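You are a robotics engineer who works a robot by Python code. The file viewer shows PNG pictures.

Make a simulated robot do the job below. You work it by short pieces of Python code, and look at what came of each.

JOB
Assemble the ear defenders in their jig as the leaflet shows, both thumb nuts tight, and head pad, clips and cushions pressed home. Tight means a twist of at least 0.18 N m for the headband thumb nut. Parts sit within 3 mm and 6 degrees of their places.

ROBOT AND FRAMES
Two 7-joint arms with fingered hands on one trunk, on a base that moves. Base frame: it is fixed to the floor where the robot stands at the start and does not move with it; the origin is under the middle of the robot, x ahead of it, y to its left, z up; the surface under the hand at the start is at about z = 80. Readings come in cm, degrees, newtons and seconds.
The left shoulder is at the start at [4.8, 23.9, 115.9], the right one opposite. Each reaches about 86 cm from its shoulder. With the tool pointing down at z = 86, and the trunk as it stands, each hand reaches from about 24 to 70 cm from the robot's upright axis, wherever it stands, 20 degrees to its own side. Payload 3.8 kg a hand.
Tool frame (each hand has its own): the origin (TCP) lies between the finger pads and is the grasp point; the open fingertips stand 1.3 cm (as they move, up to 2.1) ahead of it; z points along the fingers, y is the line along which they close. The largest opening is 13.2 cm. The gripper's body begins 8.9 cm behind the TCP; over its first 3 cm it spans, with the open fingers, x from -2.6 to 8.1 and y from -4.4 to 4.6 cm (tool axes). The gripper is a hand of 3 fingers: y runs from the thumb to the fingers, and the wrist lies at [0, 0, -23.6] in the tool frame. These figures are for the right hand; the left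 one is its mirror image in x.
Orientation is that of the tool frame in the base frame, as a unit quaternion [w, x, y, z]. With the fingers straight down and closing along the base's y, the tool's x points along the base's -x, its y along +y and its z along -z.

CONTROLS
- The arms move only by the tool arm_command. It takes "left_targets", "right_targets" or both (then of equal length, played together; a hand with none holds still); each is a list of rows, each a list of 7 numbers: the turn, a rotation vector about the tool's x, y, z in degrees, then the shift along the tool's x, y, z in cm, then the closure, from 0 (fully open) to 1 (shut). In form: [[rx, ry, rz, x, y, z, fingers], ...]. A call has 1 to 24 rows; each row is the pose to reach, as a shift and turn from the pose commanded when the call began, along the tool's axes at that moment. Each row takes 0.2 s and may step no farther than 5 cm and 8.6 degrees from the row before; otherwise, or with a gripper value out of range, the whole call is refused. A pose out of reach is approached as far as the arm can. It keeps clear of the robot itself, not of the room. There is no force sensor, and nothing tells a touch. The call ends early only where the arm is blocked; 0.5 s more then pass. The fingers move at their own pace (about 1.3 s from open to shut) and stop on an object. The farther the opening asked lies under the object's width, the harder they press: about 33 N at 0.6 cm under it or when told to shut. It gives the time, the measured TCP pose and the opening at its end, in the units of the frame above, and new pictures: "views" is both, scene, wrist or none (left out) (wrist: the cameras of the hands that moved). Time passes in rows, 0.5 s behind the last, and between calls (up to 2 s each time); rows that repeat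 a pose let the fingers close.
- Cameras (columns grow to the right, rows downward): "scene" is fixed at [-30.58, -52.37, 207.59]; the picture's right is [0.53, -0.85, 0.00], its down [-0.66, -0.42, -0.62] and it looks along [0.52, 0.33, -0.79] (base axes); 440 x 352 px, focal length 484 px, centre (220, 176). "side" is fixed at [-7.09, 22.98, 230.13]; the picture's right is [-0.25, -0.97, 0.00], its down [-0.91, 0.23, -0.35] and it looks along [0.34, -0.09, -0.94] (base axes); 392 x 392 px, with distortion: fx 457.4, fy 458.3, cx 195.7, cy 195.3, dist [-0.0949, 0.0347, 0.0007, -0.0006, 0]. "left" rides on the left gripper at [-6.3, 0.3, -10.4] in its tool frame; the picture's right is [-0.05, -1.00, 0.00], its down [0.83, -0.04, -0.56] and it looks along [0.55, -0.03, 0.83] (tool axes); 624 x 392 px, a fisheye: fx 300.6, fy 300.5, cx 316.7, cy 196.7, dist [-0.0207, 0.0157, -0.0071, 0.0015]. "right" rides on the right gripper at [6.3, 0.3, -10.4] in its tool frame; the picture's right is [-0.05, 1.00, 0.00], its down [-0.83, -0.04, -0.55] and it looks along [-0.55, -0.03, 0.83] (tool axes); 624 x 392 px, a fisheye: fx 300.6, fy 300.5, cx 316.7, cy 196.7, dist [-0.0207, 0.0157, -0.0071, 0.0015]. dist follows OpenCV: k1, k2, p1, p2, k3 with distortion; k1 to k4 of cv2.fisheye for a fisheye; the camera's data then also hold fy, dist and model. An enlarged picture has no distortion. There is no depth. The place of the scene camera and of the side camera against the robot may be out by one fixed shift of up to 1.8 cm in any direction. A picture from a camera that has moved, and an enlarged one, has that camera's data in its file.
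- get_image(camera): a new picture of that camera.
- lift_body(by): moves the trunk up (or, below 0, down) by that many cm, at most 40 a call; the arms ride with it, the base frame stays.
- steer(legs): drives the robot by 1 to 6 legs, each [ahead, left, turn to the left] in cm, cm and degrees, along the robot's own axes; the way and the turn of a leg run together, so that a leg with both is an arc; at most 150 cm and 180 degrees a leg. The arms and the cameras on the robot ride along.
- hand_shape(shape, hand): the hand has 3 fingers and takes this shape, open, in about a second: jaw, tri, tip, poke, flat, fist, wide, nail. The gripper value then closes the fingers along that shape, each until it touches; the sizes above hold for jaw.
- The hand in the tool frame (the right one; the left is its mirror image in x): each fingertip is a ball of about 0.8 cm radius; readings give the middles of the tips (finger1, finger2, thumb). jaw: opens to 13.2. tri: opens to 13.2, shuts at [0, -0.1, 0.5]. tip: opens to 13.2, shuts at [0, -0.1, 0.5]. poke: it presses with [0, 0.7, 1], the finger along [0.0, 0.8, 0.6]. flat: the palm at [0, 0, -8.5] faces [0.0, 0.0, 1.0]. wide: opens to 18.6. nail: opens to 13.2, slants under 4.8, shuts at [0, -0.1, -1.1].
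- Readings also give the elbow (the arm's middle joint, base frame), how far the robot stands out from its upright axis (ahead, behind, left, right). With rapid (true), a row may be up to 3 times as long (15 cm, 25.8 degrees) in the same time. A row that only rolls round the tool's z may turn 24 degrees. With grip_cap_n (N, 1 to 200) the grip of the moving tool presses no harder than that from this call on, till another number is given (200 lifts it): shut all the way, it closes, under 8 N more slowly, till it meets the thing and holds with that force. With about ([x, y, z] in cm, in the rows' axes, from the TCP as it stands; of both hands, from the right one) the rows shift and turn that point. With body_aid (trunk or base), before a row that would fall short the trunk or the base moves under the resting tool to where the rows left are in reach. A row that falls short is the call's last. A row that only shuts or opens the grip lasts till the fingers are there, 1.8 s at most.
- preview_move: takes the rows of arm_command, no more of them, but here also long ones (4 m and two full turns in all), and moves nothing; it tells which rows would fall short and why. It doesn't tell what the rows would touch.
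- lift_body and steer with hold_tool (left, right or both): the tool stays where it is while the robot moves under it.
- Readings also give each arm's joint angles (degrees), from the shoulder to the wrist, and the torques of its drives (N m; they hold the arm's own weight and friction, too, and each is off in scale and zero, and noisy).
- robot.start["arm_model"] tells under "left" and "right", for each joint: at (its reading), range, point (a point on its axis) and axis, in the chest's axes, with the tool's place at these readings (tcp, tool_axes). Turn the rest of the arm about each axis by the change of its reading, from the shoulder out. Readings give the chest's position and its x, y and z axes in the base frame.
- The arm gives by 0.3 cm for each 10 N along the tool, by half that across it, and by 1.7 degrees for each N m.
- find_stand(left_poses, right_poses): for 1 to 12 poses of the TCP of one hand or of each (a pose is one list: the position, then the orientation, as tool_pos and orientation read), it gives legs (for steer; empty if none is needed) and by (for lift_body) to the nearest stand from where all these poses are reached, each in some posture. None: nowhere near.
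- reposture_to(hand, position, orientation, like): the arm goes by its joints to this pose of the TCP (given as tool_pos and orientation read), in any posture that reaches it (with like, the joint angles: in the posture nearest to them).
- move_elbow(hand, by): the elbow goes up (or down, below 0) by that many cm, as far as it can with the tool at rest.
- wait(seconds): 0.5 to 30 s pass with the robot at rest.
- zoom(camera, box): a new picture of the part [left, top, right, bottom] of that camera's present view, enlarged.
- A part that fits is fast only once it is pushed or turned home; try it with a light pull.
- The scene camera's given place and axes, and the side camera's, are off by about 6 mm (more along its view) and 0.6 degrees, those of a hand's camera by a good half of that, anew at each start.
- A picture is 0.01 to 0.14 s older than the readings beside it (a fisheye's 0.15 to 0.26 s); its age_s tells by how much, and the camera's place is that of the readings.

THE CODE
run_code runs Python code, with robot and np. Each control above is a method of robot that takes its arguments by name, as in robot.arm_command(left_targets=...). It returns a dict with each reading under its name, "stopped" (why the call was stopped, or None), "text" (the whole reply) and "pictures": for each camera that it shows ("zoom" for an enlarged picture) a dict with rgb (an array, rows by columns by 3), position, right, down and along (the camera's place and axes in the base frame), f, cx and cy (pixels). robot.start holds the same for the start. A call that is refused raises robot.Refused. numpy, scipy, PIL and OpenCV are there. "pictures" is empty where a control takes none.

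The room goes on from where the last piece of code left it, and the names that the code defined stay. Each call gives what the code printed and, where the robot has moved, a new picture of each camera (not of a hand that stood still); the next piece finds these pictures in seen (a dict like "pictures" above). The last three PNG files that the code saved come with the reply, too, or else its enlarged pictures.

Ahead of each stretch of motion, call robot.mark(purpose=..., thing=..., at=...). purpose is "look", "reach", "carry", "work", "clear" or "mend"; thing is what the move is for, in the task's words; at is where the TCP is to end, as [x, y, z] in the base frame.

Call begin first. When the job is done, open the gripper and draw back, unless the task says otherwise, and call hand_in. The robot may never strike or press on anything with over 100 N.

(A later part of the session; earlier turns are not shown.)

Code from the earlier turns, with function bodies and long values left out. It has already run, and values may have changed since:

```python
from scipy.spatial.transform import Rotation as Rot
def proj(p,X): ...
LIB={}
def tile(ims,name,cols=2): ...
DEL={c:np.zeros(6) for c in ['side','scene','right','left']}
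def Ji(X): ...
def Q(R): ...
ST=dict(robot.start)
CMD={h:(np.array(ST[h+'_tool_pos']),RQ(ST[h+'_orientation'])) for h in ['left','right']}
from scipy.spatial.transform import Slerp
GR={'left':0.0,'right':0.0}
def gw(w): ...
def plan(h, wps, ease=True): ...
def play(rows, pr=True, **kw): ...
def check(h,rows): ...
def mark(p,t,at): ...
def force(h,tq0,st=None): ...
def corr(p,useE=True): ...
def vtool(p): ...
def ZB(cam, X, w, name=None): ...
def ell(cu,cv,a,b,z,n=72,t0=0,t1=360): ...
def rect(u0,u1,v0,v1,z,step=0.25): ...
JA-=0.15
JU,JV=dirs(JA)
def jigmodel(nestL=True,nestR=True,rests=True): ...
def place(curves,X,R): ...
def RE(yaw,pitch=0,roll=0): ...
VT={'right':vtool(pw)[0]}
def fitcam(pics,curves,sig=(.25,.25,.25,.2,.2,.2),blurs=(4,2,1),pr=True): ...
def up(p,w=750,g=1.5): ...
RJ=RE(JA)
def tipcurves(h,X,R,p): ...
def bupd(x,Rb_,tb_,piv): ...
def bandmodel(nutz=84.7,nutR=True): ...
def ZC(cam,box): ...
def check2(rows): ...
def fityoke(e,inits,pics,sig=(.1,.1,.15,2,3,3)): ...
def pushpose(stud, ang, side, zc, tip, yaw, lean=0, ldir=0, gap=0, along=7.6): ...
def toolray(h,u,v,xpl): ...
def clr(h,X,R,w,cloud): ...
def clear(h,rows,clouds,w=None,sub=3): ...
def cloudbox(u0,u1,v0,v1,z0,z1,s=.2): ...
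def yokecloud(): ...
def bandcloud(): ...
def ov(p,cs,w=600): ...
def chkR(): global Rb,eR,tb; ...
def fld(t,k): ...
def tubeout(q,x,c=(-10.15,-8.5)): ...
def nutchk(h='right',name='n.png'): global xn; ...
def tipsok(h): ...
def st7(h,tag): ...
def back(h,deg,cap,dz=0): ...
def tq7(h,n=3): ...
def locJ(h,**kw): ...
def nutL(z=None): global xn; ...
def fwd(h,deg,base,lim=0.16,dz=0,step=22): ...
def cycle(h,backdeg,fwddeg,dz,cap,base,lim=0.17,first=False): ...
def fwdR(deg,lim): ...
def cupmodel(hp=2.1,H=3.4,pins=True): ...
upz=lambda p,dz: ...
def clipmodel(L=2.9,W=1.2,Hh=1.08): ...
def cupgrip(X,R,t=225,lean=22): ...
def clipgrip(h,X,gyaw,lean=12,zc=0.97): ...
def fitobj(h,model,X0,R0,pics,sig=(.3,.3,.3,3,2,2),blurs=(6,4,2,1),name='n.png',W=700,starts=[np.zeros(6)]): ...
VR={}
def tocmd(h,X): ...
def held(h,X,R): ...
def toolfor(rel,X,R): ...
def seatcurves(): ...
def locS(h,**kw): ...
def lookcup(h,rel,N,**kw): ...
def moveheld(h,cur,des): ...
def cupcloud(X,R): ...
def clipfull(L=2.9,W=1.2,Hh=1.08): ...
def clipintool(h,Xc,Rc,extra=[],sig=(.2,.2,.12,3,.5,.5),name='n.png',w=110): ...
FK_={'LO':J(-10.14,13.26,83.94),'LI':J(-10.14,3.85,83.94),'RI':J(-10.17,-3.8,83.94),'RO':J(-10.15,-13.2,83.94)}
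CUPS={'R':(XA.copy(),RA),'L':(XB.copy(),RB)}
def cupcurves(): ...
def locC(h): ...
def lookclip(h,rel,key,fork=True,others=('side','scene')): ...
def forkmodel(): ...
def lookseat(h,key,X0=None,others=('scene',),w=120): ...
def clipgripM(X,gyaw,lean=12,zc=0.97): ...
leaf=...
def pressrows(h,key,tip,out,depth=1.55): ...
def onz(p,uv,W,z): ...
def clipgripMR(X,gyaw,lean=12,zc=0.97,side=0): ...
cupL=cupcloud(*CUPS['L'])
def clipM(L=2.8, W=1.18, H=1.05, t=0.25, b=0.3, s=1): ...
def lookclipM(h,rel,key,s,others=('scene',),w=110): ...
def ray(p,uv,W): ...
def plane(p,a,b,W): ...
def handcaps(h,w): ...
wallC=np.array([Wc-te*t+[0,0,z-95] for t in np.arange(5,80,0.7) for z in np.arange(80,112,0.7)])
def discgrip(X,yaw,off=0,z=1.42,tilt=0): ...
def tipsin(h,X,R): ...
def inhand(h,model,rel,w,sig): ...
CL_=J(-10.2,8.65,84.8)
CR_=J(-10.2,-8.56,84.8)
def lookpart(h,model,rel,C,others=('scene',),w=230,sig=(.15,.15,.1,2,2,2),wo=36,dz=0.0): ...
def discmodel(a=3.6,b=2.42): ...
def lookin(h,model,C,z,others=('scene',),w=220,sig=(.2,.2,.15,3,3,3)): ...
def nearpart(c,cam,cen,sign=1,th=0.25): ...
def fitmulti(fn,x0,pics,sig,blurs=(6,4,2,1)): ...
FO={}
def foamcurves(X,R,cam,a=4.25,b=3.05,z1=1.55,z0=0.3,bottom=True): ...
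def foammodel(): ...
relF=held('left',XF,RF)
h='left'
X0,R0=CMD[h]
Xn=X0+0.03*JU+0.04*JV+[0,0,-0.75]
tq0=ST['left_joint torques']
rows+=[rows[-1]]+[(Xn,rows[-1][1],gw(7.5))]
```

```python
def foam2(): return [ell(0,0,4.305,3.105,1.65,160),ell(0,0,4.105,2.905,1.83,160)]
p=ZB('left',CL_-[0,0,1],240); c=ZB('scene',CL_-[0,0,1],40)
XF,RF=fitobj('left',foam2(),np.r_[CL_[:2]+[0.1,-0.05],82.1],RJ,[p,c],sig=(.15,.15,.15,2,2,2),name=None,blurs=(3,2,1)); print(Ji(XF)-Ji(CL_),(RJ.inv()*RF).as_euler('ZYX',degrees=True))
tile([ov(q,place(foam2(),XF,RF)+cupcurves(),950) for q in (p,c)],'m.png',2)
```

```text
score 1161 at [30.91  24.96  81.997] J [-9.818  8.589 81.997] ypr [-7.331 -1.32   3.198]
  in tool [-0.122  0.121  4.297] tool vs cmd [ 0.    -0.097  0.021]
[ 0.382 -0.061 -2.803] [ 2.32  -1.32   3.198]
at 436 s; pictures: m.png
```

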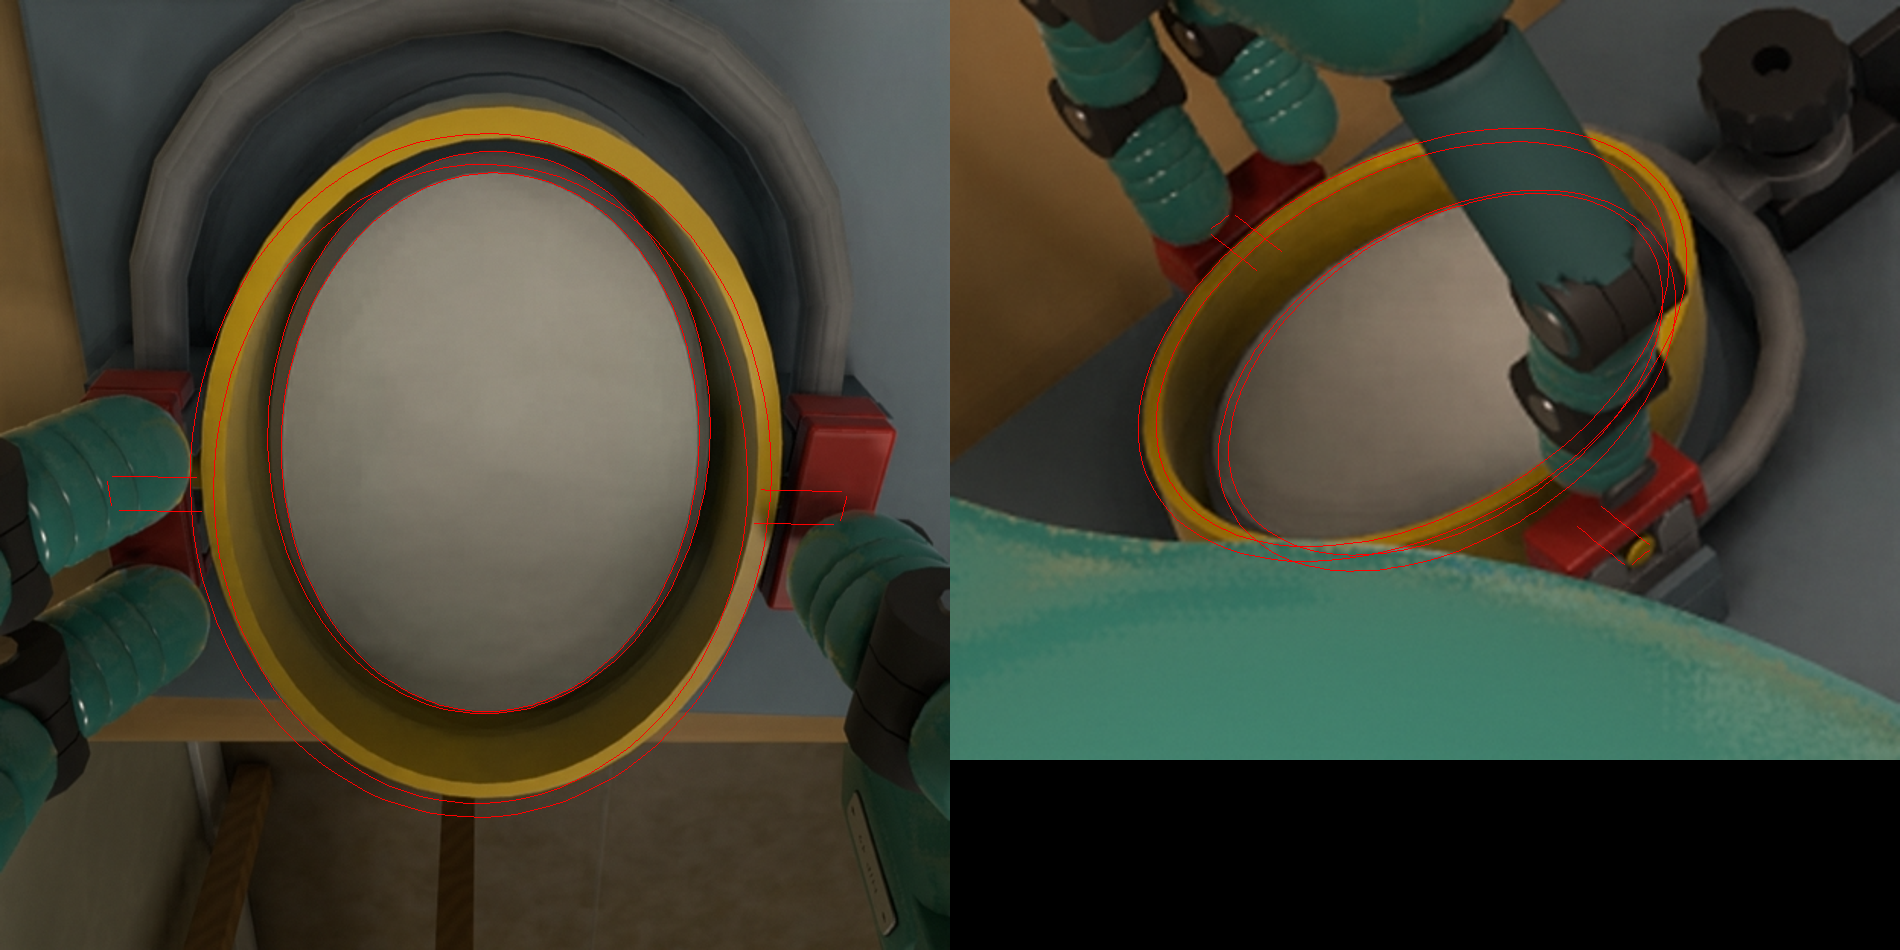

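```python
h='left'; X0,R0=CMD[h]; XF=np.r_[FO['B'][:2],80.05]; Xg,Rg=discgrip(XF,FO['B'][2],z=1.8); Xg=Xg+[-0.1,-0.15,0]; g=gw(7.7)
rows=plan(h,[(X0+[0.8,0.3,2.4],None,None,1.6,1.2),(Xg+[-4,-1.5,6.0],Rg,g,4.2,3),(Xg+[0,0,2.6],None,None,2.2,1.2),(Xg+[0,0,0.25],None,None,0.8,0)])
clear(h,rows,{'wall':wallC,'cupL':cupL,'leaf':leaf}); mark('reach','second foam',Xg)
if check(h,rows): r=play({h:rows})
```

```text
{'wall': (np.float64(11.31), 'cap', 8, 'row', 12.3), 'cupL': (np.float64(0.56), 'cap', 10, 'row', 0.3), 'leaf': (np.float64(10.99), 'cap', 16, 'row', 14.0)}
14 rows; every row is in reach
t=439.7 left at [57.5  36.8  82.21] d=[-0.069 -0.111  0.11 ] dR=[-0.114 -0.006 -0.222] w=7.67 elbow=[28.69, 41.65, 112.43] v=24.7
   q=[77.4, 65.5, -69.1, 64.4, -89.7, 77.4, -69.0] tq=[13.8, 8.28, 5.89, -0.47, -0.01, -0.11, -0.14]
   tips=[[-1.21, 4.58, 0.48], [1.22, 4.61, 0.55], [0.02, -4.68, 0.41]]
at 440 s; pictures: scene, left, side
```

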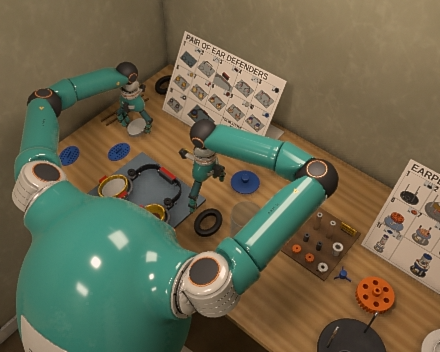

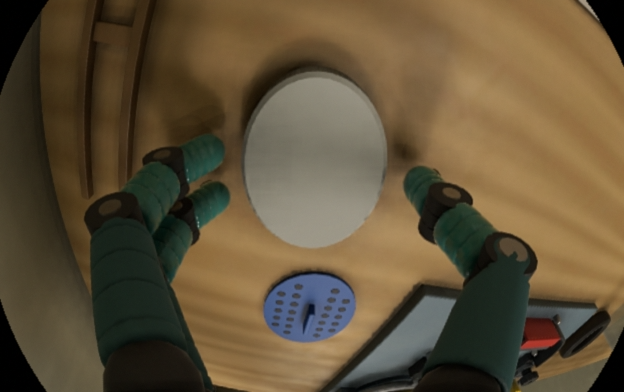

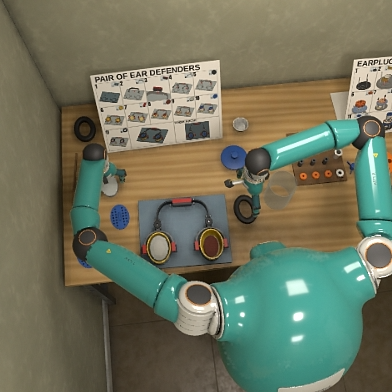

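```python
p=ZB('left',XF+[0,0,1.6],270); XF,RF=fitobj('left',foam2(),XF,RE(FO['B'][2]),[p],sig=(.3,.3,.2,2,.3,.3),name=None,blurs=(8,6,4,2,1)); tipsin('left',XF,RF)
ims=[ov(p,place(foam2(),XF,RF)+tipcurves('left',VT['left'],VR['left'],p),650)]
for k,C in (('L',CL_),('R',CR_)):
    ps=[ZB('side',C,40),ZB('scene',C,40)]; old=CUPS[k]
    X,R=fitobj('none',cupmodel(pins=False),*old,ps,sig=(.15,.15,.08,1.5,1,1),name=None,blurs=(3,2,1)); print(k,'rim centre',Ji(X+R.apply([0,0,3.4])),'was',Ji(old[0]+old[1].apply([0,0,3.4])),(RJ.inv()*R).as_euler('ZYX',degrees=True))
    CUPS[k+'new']=(X,R); ims+=[ov(q,place(cupmodel(pins=False),X,R),650) for q in ps]
tile(ims,'n.png',3)
```

```text
score 705 at [57.644 36.932 79.934] J [14.53  24.874 79.934] ypr [ 5.771  0.117 -0.01 ]
  in tool [-0.204  0.059  2.319] tool vs cmd [-0.122 -0.044  0.153]
  tips [array([1.01, 4.53, 1.81]), array([-1.42,  4.56,  1.74]), array([-0.24, -4.73,  1.94])]
score 1117 at [30.686 25.072 81.5  ] J [-10.059   8.663  81.5  ] ypr [-9.732 -0.081  0.306]
L rim centre [-10.063   8.645  84.9  ] was [-10.205   8.636  84.895] [-0.081 -0.081  0.306]
score 876 at [27.665  8.112 81.41 ] J [-10.193  -8.564  81.41 ] ypr [-9.15  -0.982  0.326]
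R rim centre [-10.251  -8.584  84.81 ] was [-10.264  -8.581  84.806] [ 0.501 -0.982  0.326]
at 440 s; pictures: n.png
```

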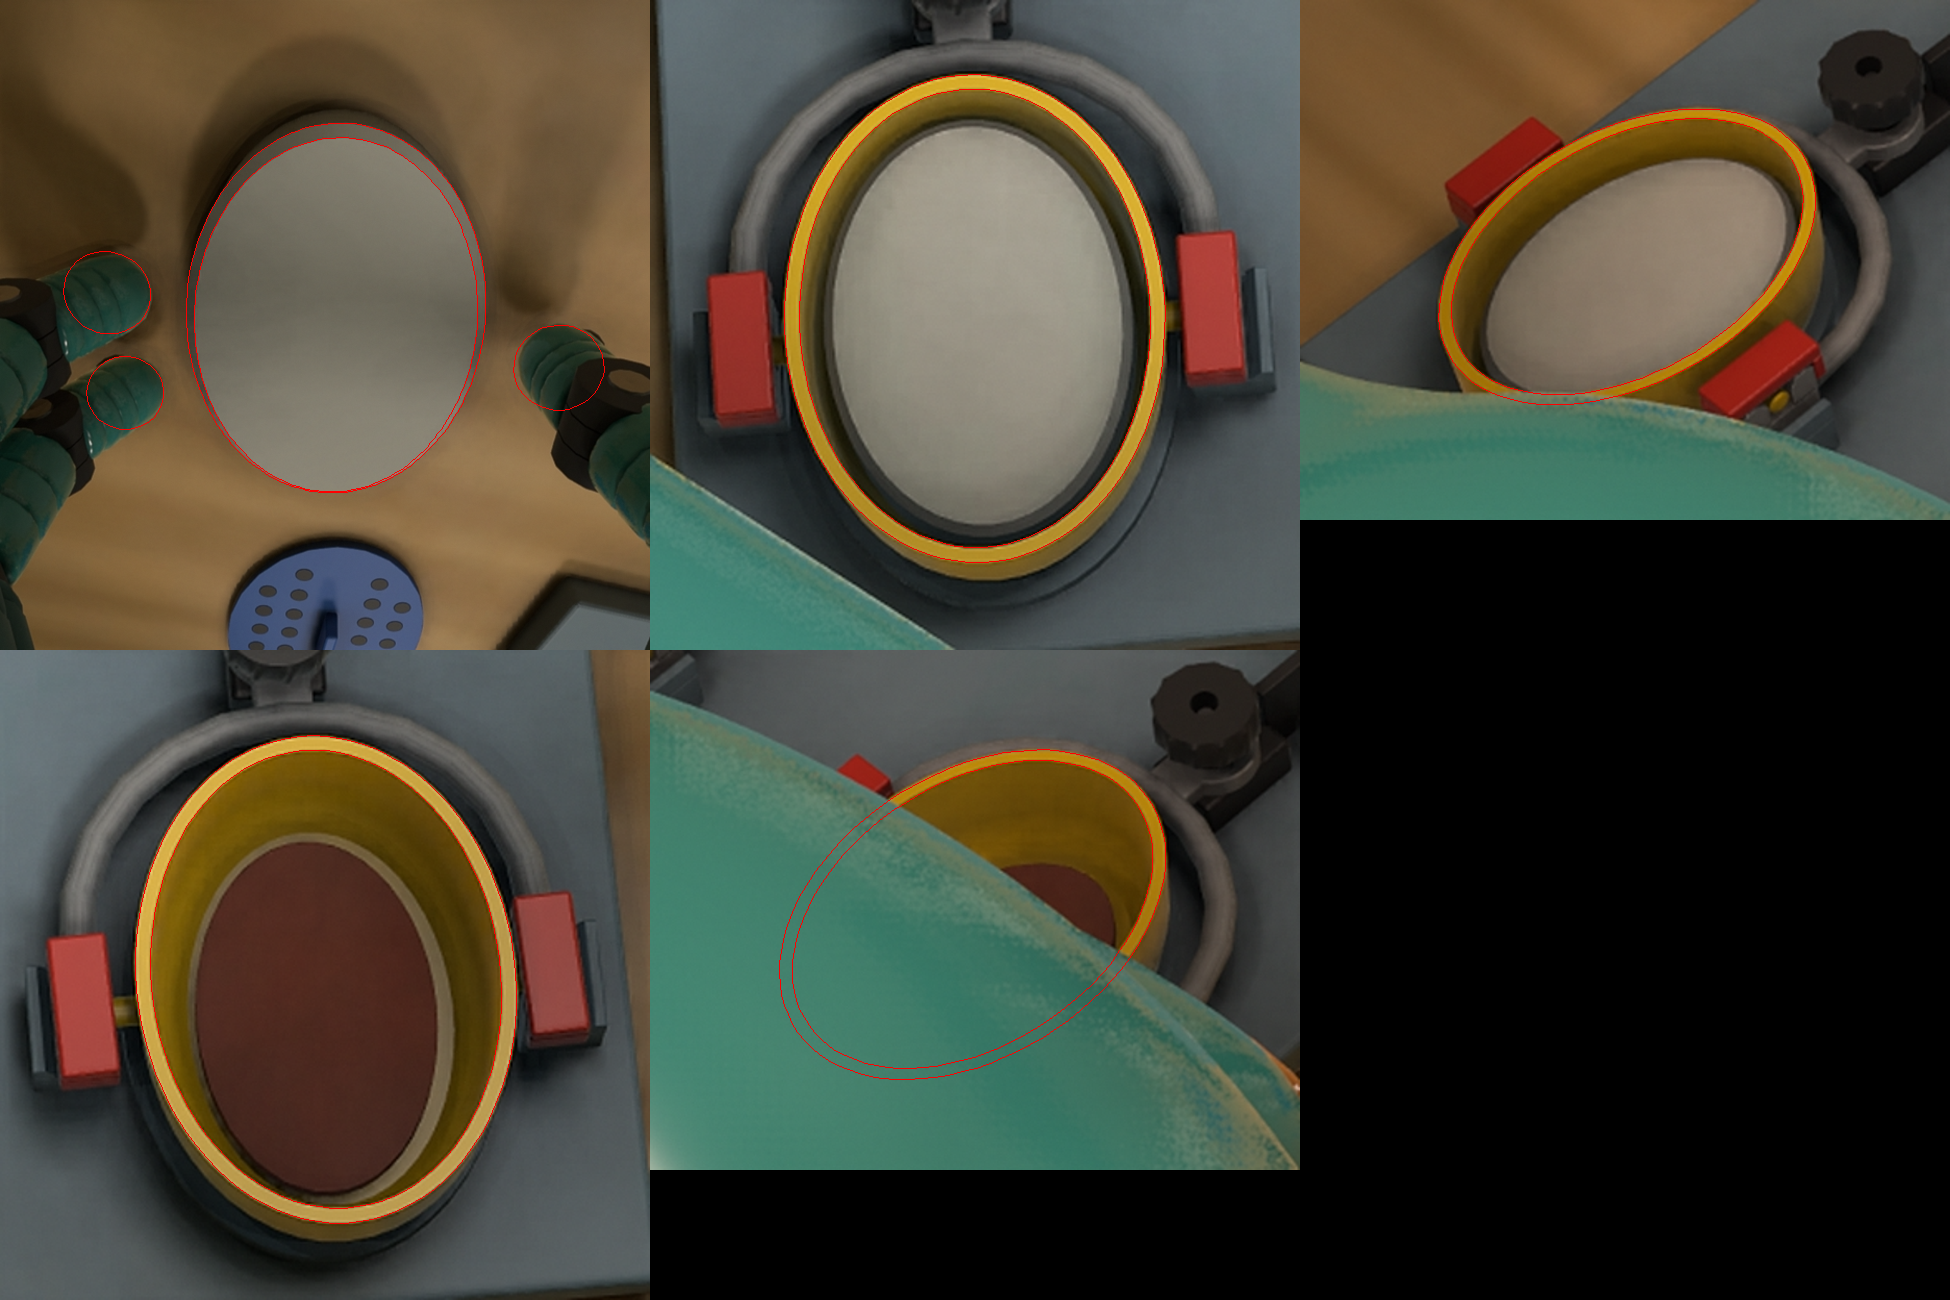

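```python
for k in 'LR': CUPS[k]=CUPS.pop(k+'new')
CL_=CUPS['L'][0]+CUPS['L'][1].apply([0,0,3.4]); CR_=CUPS['R'][0]+CUPS['R'][1].apply([0,0,3.4])
h='left'; X0,R0=CMD[h]; d=RF.apply([0.2,0.07,0])+[0,0,-0.52]
rows=[(X0+d*k,R0,GR[h]) for k in (0.45,0.85,1)]+[(X0+d,R0,1.0)]*2
r=play({h:rows},grip_cap_n=8)
if 5.3<ST['left_gripper_width']<5.9:
    X0,R0=CMD[h]; relF=(np.array([0,0,1.75]),R0.inv()*RE(5.8))
    Xd,Rd=toolfor(relF,CR_+[0,0,0.65],RE(JA+0.5)); sl=Slerp([0,1],Rot.concatenate([R0,Rd]))
    rows=plan(h,[(X0+[0,0,1.5],None,1.0,0.9,0.6),(X0+[-3,-3,8.2],sl(0.1),None,3,3.5),(Xd+[3,3,2.6],Rd,None,4.2,3),(Xd+[0,0,1.0],None,None,2.2,0.8),(Xd,None,None,0.7,0)])
    mark('carry','foam into the right cup',Xd-[0,0,0.8])
    if check(h,rows): r=play({h:rows})
```

```text
t=441.8 left at [57.72 36.89 81.69] d=[-0.041 -0.111  0.11 ] dR=[-0.114 -0.006 -0.222] w=5.63 elbow=[29.09, 41.45, 112.17] v=24.5
   q=[77.2, 64.7, -69.2, 63.2, -89.8, 77.0, -69.6] tq=[14.03, 8.53, 5.93, 0.06, 0.06, 0.0, -0.12]
   tips=[[-1.28, 3.56, 0.46], [1.18, 3.67, 0.53], [-0.05, -3.73, 0.43]]
17 rows; every row is in reach
t=445.9 left at [27.52  8.13 87.11] d=[-0.085  0.028 -0.1  ] dR=[ 0.     0.    -0.063] w=5.57 elbow=[30.31, 37.29, 104.57] v=20.6
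   q=[68.2, 51.0, -57.0, 143.6, -104.6, 103.3, 1.7] tq=[9.75, 4.44, 5.17, 1.27, 0.01, -0.08, -0.17]
   tips=[[-1.28, 3.56, 0.46], [1.23, 3.56, 0.52], [-0.05, -3.73, 0.43]]
at 446 s; pictures: scene, left, side
```

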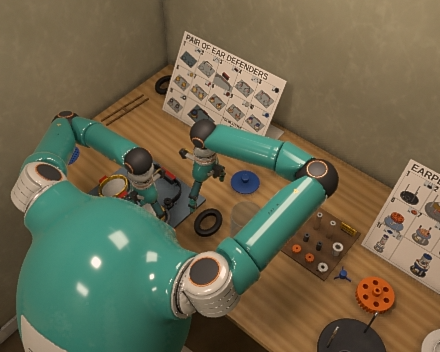

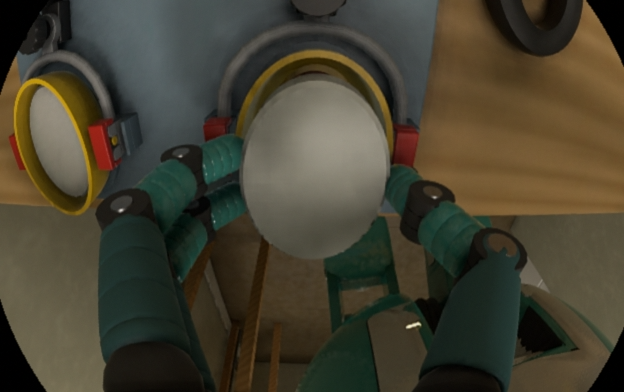

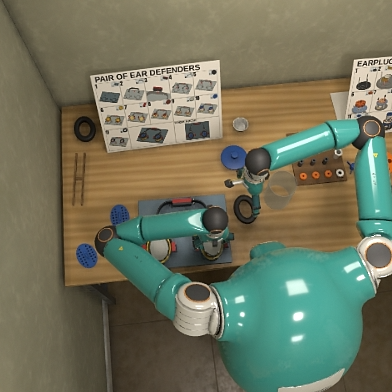

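```python
def lookrim(h,model,rel,k,others=('side',),w=270,sig=(.15,.15,.1,2,2,2),wo=40):
    C=CUPS[k][0]+CUPS[k][1].apply([0,0,3.4])
    ps=[robot.zoom(camera=h,box=b)['pictures']['zoom'] for b in ([20,0,240,200],[200,0,424,200],[384,0,604,200],[40,120,260,330],[364,120,584,330],[200,120,424,330])]
    for p in ps: p['cam']=h
    cl=[c_ for kk in FK_ for c_ in place(clipfull(2.8),FK_[kk]-[0,0,0.73]+(0.1*JU if kk[0]=='L' else 0),RJ)]
    fitcam(ps,jigmodel(nestL=False,nestR=False)+cupcurves()*2+cl); VT[h],VR[h]=vtool(ps[0])
    X=VT[h]+VR[h].apply(rel[0]); R=VR[h]*rel[1]
    p=ZB(h,(X+C)/2,w); ex=[ZB(c,X,wo if c in('side','scene') else 110) for c in others]
    X,R=fitobj(h,model,X,R,[p],sig=sig,name=None,blurs=(6,4,2,1))
    print('off cup',Ji(X)-Ji(C),'ypr in cup',(CUPS[k][1].inv()*R).as_euler('ZYX',degrees=True)); print('tips J-cup',[np.round(Ji(VT[h]+VR[h].apply(t))-Ji(C),2) for t in ST[h+'_fingertips']])
    tile([ov(q,place(model,X,R)+cupcurves(),950 if len(ex)<2 else 650) for q in [p]+ex],'m.png',3 if len(ex)>1 else 2); return X,R
XF,RF=lookrim('left',foam2(),relF,'R')
```

```text
cam fit [-0.04   0.094 -0.157  0.006 -0.004  0.09 ] score 5452 tool [27.474  8.04  87.406] vs cmd [-0.131 -0.062  0.196] [-0.065  0.04  -0.339]
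score 569 at [27.548  8.056 85.634] J [-10.299  -8.639  85.634] ypr [-9.949  3.472  0.674]
  in tool [-0.072  0.03   1.772] tool vs cmd [-0.131 -0.062  0.196]
off cup [-0.048 -0.055  0.825] ypr in cup [-0.825  4.45   0.334]
tips J-cup [array([1.15, 3.48, 2.13]), array([-1.36,  3.47,  2.07]), array([-0.06, -3.81,  2.17])]
at 446 s; pictures: m.png
```

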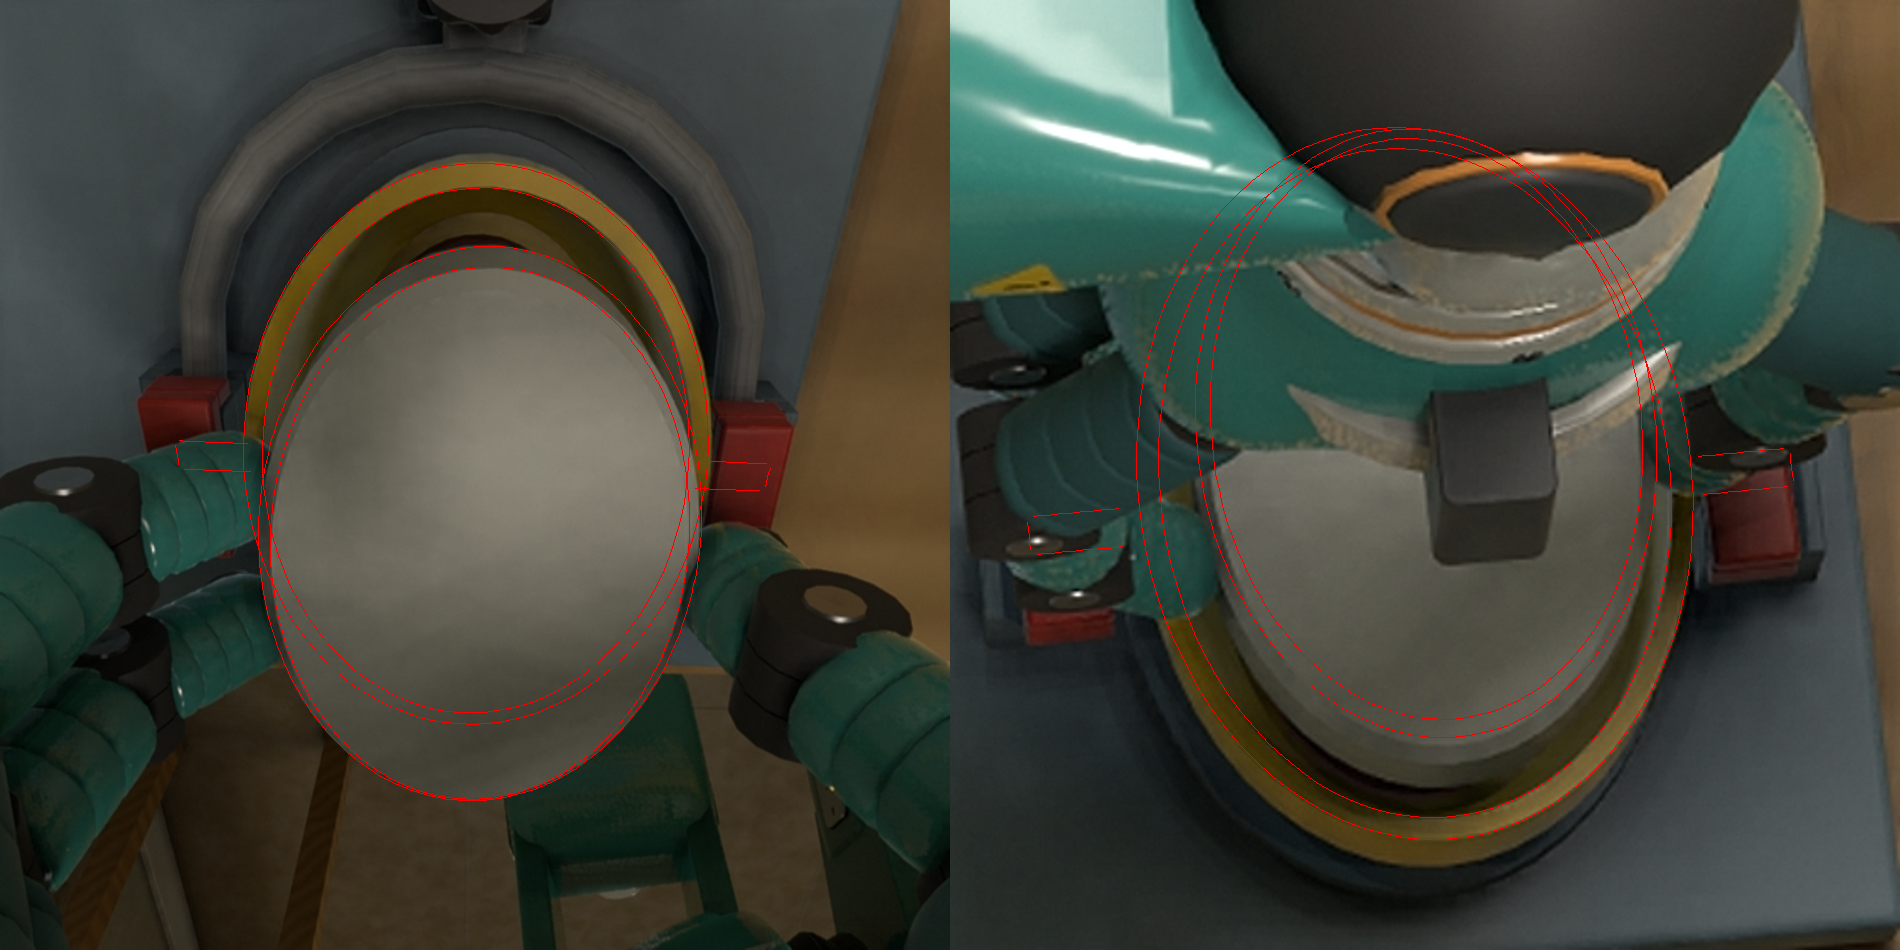

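```python
p=ZB('left',(XF+CR_)/2,270); s=ZB('side',XF,40)
XF,RF=fitobj('left',foam2(),XF+[-0.15,0,-0.1],RE(JA),[p,s],sig=(.15,.15,.15,2,.5,.5),name=None,blurs=(4,2,1)); print(Ji(XF)-Ji(CR_),(CUPS['R'][1].inv()*RF).as_euler('ZYX',degrees=True))
tile([ov(q,place(foam2(),XF,RF)+cupcurves(),950) for q in (p,s)],'m.png',2)
```

```text
score 913 at [27.398  8.062 85.594] J [-10.448  -8.658  85.594] ypr [-10.539   0.51   -0.8  ]
  in tool [0.077 0.012 1.812] tool vs cmd [-0.131 -0.062  0.196]
[-0.197 -0.074  0.785] [-1.398  1.484 -1.149]
at 446 s; pictures: m.png
```

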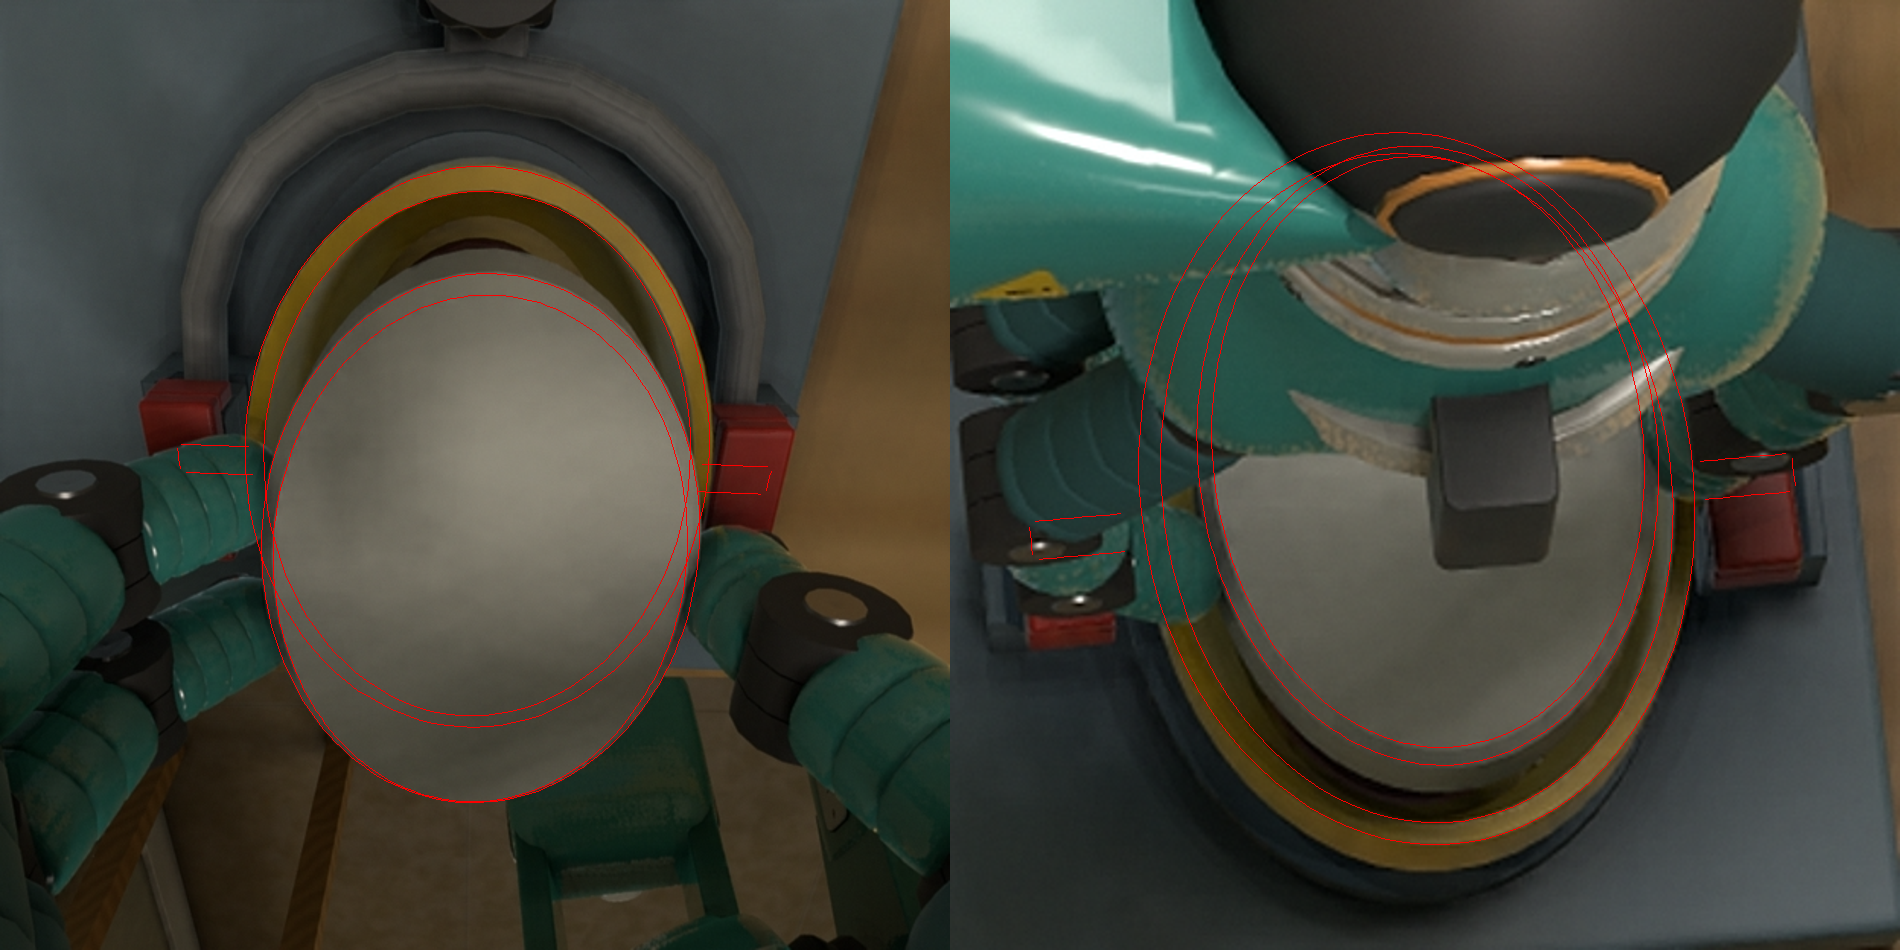

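```python
h='left'; X0,R0=CMD[h]; Xn=X0+0.22*JU+0.07*JV+[0,0,-0.95]; tq0=ST['left_joint torques']
rows=plan(h,[(Xn+[0,0,0.5],RE(0.9)*R0,1.0,0.27,0.1),(Xn,None,1.0,0.27,0)],ease=False); rows+=[rows[-1]]+[(Xn,rows[-1][1],gw(7.5))]
r=play({h:rows}); print(force(h,tq0))
```

```text
t=447.9 left at [27.9   8.11 86.23] d=[ 0.067 -0.024 -0.03 ] dR=[-0.008 -0.114 -0.277] w=7.36 elbow=[30.49, 37.87, 105.84] v=21.2
   q=[70.7, 52.9, -61.5, 142.8, -105.7, 99.1, 2.2] tq=[9.74, 5.05, 5.02, 1.6, 0.05, 0.01, -0.16]
   tips=[[-1.22, 4.47, 0.5], [1.17, 4.49, 0.54], [-0.03, -4.55, 0.38]]
[ 0.278 -0.882 -0.31   0.089  0.038 -0.011]
at 448 s; pictures: scene, left, side
```

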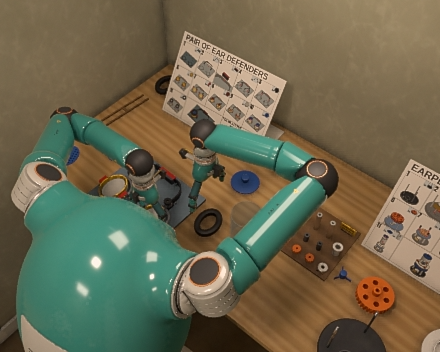

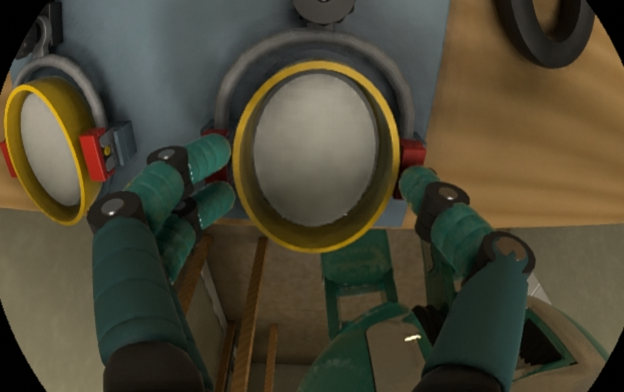

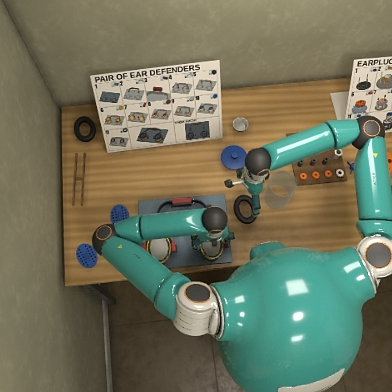

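```python
Xe=CR_-[0,0,2.72]; rel_=(CMD['left'][1].inv().apply(Xe-CMD['left'][0]-[0,0,0.1]),CMD['left'][1].inv()*CUPS['R'][1])
XF,RF=lookrim('left',foam2(),rel_,'R',w=240,sig=(.1,.1,.1,2,1,1))
ims=[]
for c0 in ((45.5,35.65),(35.0,49.1)): ims+=[up(ZB('side',[*c0,80.5],36),480),up(ZB('scene',[*c0,80.5],32),600)]
tile(ims,'n.png',2)
```

```text
cam fit [ 0.029  0.15   0.096  0.269 -0.35  -0.049] score 5902 tool [27.801  8.116 86.245] vs cmd [-0.033 -0.018 -0.015] [ 0.117 -0.357 -0.353]
score 777 at [27.829  8.151 81.947] J [-10.038  -8.498  81.947] ypr [-9.518 -0.222 -0.181]
  in tool [0.002 0.026 4.298] tool vs cmd [-0.033 -0.018 -0.015]
off cup [ 0.214  0.085 -2.863] ypr in cup [-0.373  0.758 -0.513]
tips J-cup [array([1.33, 4.54, 0.96]), array([-1.06,  4.52,  0.9 ]), array([ 0.31, -4.5 ,  1.04])]
at 448 s; pictures: m.png, n.png
```

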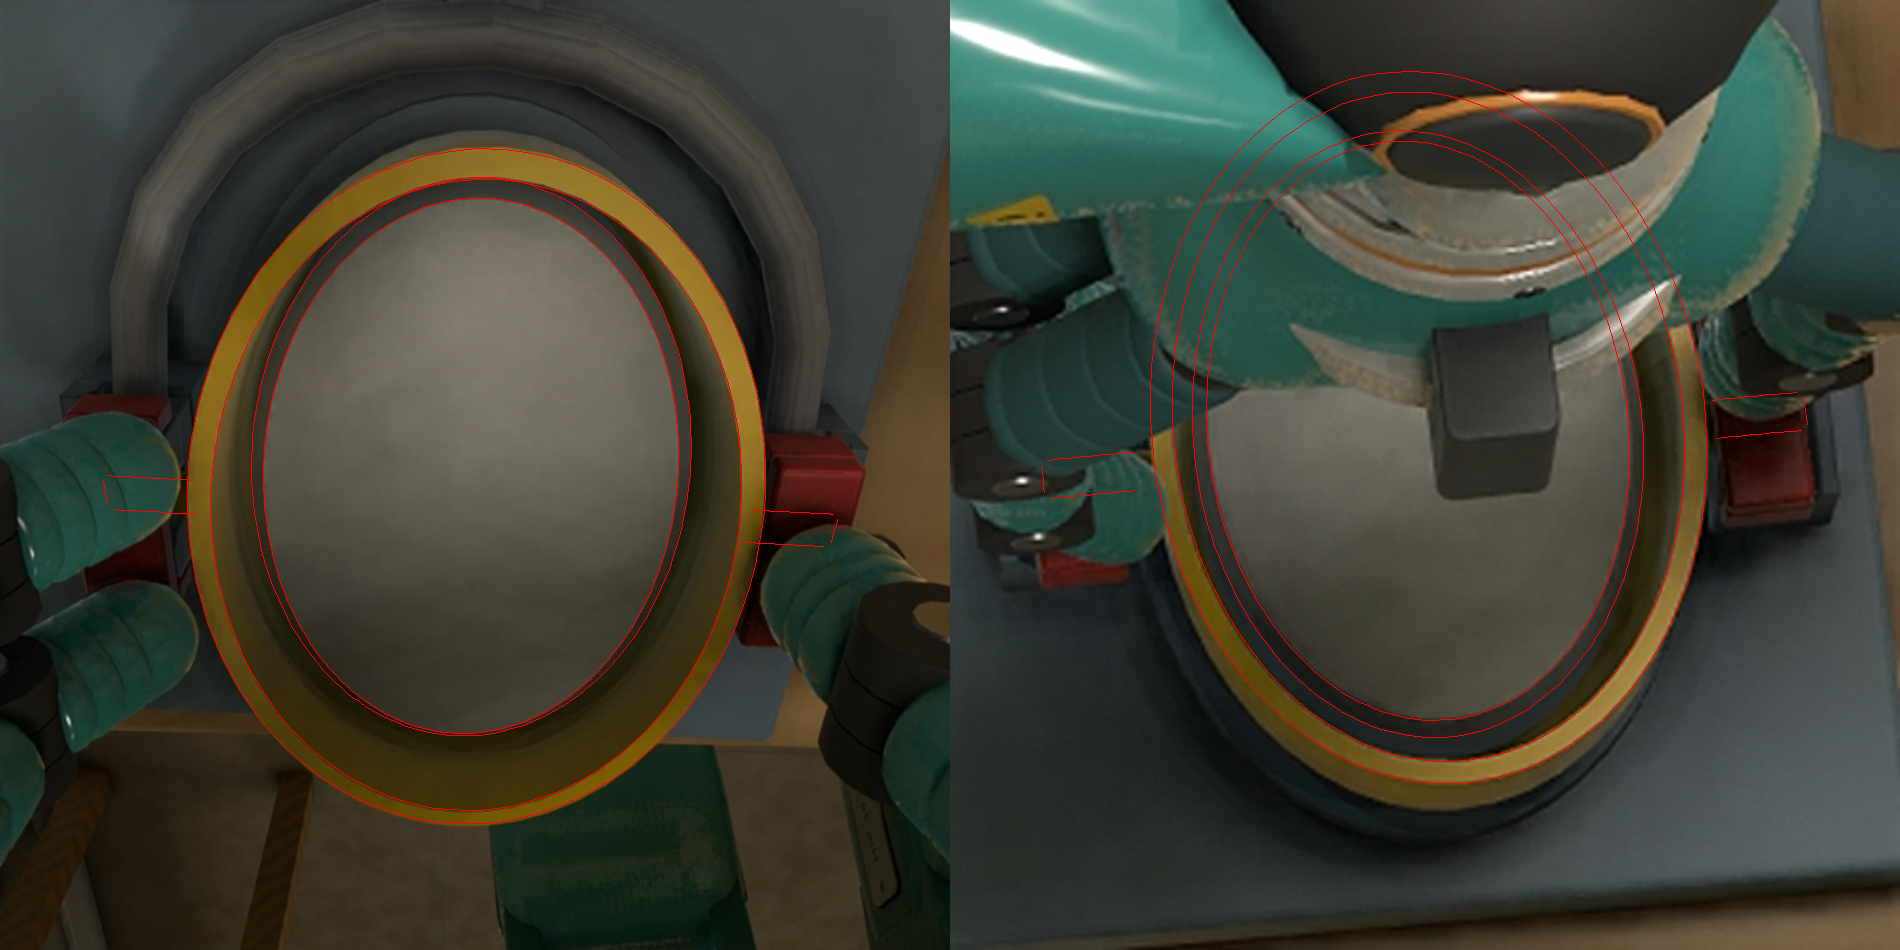

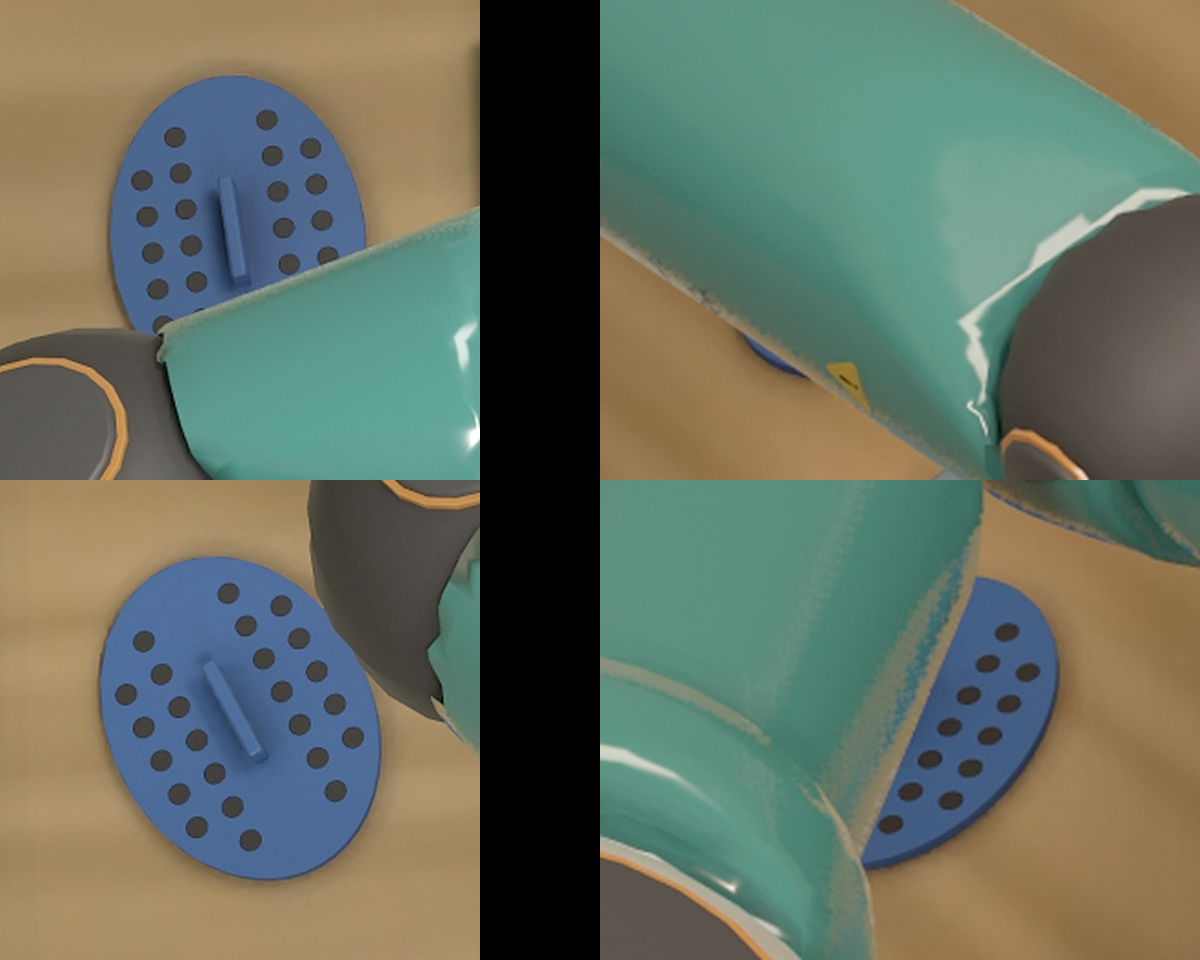

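```python
print([k for k,v in LIB.items() if isinstance(v,dict) and 'rgb' in v and all(10<c<v['rgb'].shape[1-i]-10 for i,c in enumerate(proj(corr({**v,'cam':v.get('cam',k.split('_')[0] if k.split('_')[0] in DEL else 'side')}),np.array([45.5,35.65,80.5]))))])
def holes(z=0.3): return [ell(x,s*y,0.27,0.27,z,14) for s in(1,-1) for y,xs in ((1.25,np.arange(-3,3.1,1.0)),(2.25,np.arange(-2,2.1,1.0))) for x in xs]
def grille(a=4.5,b=3.3,t=0.3,L=3.0,T=0.4,H=1.2,hl=True): return [ell(0,0,a,b,t,140)]+rect(-L/2,L/2,-T/2,T/2,t+H,.06)+(holes(t) if hl else [])
GRL={}; ims=[]
for k,c0,y0 in (('1',(45.5,35.65),-2),('2',(35.0,49.1),19)):
    s=ZB('side',[*c0,80.5],36); c=ZB('scene',[*c0,80.5],32); ps=[s,c] if k=='2' else [s]
    fn=lambda x,cam:place(grille(hl=False),np.array([x[0],x[1],80.05]),RE(x[2]))
    x=fitmulti(fn,[*c0,y0],ps,(.3,.3,4)); GRL[k]=x; print(k,x); ims+=[ov(q,place(grille(),np.array([x[0],x[1],80.05]),RE(x[2])),800) for q in ps]
tile(ims,'n.png',2)
```

```text
['side_g1', 'scene_g1', 'right_g1', 'left_g1', 'right_nestL', 'scene_foamA', 'r3', 'scene_h3L', 'right_h3L', 'scene_h4L', 'right_h4L', 'scene_h5L', 'right_h5L', 'right_v10', 'left_v12', 'r_hold', 'r_look', 'r_hold2', 'r_hold3', 'r_hold4', 'l_c3', 'c_sL', 'l_A5', 'l_d3', 'r_e2', 'scene_stL', 'r_f1']
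1 [45.62  35.706 -2.574]
2 [35.086 49.116 17.947]
at 448 s; pictures: n.png
```

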